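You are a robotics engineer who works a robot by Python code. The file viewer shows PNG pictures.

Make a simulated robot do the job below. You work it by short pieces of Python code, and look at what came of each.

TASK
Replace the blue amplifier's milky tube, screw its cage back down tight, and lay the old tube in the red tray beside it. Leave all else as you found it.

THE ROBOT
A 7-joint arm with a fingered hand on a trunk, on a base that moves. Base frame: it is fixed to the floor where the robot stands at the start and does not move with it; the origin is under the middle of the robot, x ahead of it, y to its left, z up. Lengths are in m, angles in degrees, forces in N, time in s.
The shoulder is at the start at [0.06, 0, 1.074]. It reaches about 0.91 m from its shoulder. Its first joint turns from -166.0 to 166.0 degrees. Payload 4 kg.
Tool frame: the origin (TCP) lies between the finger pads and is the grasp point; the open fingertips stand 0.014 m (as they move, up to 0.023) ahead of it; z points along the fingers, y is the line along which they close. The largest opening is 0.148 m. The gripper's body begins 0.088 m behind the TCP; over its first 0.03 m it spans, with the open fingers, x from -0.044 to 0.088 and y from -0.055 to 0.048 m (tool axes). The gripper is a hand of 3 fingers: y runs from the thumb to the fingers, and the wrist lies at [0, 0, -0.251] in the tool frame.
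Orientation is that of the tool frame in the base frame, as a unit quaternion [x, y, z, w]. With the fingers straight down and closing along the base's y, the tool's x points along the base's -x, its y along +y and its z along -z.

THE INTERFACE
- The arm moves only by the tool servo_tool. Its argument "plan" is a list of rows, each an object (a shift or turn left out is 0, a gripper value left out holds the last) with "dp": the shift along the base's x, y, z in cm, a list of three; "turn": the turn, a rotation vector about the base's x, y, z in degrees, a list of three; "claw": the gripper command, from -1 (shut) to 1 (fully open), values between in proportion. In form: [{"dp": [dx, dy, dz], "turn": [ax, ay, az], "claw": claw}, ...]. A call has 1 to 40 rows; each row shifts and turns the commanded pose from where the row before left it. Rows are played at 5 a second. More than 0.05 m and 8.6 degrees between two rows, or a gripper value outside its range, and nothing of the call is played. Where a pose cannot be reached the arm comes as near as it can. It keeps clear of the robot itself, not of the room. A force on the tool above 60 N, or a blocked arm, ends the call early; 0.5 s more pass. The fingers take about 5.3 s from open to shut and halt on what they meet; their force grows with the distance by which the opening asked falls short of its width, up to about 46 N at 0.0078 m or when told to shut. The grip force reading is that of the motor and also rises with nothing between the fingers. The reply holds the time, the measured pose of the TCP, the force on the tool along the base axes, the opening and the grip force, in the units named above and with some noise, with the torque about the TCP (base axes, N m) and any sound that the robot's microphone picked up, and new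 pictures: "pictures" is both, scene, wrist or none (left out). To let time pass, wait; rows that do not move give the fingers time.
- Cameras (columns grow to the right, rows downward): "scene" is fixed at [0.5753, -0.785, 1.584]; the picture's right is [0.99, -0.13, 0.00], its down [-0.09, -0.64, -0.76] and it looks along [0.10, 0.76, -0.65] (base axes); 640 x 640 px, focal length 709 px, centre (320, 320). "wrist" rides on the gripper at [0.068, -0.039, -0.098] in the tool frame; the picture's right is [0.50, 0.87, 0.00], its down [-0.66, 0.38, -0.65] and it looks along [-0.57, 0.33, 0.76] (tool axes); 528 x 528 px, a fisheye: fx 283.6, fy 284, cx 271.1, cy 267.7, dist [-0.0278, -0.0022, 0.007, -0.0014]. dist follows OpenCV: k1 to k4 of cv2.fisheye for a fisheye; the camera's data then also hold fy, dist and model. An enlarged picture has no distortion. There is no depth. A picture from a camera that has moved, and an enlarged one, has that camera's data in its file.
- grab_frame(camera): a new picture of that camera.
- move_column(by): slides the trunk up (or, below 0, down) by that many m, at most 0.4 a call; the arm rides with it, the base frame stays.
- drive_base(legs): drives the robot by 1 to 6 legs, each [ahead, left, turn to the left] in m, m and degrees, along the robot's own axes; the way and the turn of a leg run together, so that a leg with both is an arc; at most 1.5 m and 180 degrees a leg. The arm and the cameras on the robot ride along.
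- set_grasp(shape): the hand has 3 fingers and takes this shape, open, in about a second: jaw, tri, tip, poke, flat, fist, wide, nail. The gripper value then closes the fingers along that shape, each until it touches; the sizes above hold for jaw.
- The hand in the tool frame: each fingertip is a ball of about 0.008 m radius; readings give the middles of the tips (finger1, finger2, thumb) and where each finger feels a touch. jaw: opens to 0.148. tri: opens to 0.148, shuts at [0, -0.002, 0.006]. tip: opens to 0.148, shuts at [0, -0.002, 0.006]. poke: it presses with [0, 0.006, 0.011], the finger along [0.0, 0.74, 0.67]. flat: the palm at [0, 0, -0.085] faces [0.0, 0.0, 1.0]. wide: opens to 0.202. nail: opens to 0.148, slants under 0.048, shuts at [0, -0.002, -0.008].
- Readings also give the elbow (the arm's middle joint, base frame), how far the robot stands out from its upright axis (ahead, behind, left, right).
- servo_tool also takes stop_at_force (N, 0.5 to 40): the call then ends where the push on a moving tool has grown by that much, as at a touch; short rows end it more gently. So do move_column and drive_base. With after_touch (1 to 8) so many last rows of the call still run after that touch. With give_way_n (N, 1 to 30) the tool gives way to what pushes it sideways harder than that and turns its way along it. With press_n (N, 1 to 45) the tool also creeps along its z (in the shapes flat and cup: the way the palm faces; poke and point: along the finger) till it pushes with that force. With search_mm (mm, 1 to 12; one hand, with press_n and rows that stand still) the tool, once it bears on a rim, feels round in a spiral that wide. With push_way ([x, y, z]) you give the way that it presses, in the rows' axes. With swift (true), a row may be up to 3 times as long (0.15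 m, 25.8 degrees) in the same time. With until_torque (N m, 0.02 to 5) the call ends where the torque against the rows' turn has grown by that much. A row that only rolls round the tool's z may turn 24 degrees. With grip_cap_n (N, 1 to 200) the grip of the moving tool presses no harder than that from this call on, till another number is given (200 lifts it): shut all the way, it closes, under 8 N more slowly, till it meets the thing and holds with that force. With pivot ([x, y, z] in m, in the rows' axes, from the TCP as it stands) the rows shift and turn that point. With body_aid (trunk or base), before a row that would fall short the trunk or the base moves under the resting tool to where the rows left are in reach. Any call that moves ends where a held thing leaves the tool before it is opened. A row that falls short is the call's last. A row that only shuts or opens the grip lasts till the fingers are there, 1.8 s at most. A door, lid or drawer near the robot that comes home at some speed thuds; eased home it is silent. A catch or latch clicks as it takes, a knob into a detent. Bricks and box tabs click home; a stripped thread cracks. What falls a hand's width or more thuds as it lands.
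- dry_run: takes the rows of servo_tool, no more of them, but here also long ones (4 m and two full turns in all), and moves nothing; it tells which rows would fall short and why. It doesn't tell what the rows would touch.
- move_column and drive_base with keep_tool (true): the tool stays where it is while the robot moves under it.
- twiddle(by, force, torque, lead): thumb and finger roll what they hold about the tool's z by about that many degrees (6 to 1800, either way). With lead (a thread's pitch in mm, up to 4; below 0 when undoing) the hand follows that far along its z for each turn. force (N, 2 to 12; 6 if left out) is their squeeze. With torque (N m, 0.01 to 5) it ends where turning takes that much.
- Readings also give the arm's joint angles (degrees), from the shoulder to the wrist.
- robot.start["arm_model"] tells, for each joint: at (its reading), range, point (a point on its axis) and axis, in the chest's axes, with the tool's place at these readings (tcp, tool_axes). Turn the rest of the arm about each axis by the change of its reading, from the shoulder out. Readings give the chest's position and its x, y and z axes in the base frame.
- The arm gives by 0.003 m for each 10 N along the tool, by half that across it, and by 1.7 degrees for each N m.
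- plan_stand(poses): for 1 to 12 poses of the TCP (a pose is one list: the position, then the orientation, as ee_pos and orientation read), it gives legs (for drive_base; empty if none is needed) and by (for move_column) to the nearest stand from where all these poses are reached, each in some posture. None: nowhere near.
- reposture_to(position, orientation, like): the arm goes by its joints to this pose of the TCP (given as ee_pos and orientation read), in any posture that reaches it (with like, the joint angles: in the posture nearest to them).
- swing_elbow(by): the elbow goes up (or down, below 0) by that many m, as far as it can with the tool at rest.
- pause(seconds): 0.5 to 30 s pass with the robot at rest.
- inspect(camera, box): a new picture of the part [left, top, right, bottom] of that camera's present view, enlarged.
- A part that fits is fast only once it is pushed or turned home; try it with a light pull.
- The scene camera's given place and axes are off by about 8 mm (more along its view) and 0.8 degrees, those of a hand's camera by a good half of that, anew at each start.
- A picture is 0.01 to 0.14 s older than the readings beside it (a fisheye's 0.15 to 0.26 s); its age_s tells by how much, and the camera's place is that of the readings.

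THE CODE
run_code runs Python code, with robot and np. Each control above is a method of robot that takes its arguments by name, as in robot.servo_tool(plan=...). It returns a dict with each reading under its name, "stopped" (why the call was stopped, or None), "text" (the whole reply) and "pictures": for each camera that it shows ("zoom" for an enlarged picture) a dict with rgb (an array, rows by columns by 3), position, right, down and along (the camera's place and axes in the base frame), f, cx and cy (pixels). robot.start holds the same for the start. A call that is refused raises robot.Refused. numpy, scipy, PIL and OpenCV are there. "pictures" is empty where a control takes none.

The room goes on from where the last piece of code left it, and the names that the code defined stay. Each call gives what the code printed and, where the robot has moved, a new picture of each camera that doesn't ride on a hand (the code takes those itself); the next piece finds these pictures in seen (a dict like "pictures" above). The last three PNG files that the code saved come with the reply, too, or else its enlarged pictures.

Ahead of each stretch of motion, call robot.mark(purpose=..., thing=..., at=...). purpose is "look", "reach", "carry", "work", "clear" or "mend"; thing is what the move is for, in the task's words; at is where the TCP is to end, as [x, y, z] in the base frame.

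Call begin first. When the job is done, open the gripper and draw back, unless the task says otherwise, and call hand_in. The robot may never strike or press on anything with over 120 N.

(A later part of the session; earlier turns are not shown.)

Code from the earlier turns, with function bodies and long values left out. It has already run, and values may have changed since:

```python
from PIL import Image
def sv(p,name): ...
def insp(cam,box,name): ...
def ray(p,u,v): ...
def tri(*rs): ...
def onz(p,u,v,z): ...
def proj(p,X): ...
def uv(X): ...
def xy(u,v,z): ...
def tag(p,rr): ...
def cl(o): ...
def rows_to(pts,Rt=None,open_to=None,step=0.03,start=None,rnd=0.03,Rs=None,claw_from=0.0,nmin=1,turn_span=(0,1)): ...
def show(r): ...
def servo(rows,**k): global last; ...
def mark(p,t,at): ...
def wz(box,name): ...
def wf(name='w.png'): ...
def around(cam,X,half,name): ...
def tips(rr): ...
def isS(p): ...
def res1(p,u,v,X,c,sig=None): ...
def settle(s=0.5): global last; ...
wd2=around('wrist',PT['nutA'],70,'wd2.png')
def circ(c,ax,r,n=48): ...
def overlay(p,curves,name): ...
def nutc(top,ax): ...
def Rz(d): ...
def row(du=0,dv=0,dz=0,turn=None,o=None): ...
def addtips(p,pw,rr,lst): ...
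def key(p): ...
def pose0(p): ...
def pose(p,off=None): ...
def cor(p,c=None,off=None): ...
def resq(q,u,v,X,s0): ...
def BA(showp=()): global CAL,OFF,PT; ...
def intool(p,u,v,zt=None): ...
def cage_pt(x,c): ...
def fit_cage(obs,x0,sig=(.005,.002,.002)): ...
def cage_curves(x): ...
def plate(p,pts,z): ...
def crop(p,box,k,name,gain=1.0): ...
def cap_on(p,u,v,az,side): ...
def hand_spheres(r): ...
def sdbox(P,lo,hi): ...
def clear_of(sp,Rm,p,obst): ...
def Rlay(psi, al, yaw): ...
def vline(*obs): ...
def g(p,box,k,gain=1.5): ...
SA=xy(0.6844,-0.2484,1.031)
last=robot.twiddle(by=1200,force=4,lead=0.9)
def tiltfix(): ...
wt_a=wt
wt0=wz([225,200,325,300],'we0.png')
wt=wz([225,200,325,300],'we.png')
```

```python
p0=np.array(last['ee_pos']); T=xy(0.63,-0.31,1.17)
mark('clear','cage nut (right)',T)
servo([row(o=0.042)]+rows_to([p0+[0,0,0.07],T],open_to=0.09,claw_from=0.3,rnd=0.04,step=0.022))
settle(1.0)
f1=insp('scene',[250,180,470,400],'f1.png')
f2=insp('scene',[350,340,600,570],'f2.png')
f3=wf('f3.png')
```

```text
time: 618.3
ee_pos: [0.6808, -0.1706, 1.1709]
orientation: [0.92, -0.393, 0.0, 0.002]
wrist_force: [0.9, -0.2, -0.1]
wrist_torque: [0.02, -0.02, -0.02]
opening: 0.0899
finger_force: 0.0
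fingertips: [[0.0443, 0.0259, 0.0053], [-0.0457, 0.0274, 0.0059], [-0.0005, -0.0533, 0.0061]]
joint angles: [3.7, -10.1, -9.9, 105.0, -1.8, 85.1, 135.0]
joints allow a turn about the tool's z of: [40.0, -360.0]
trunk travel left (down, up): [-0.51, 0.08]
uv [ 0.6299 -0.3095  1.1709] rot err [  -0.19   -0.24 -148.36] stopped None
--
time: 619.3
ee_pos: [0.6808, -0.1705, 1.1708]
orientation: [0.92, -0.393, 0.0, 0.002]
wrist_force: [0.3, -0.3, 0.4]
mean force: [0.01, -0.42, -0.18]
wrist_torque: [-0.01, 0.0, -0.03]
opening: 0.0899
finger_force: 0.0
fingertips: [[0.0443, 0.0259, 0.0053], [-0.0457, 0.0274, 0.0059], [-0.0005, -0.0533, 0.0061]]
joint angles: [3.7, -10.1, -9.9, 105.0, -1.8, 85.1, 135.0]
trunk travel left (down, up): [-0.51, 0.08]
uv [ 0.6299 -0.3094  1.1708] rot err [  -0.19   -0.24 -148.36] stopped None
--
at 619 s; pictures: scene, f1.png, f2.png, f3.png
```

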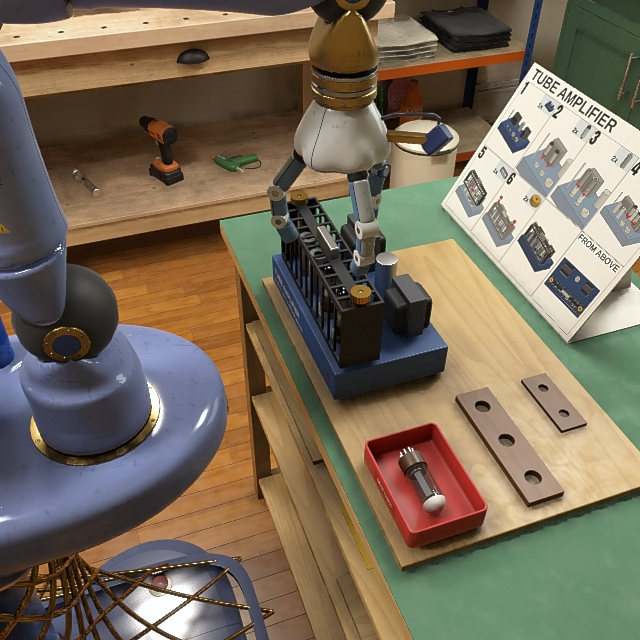

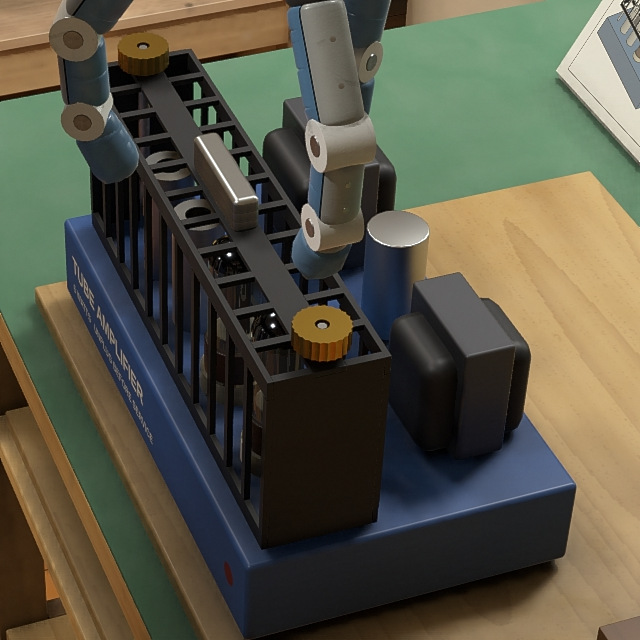

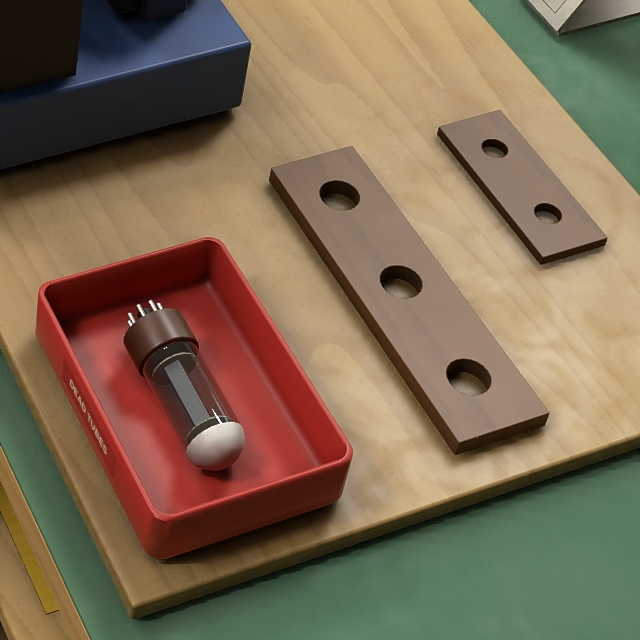

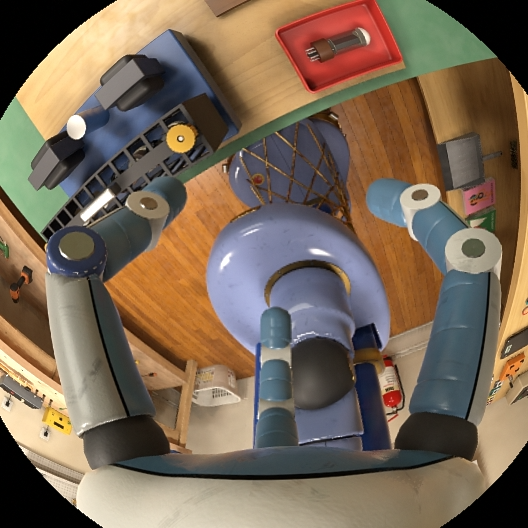

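Request:
hand_in()

```text
Handed in.
```

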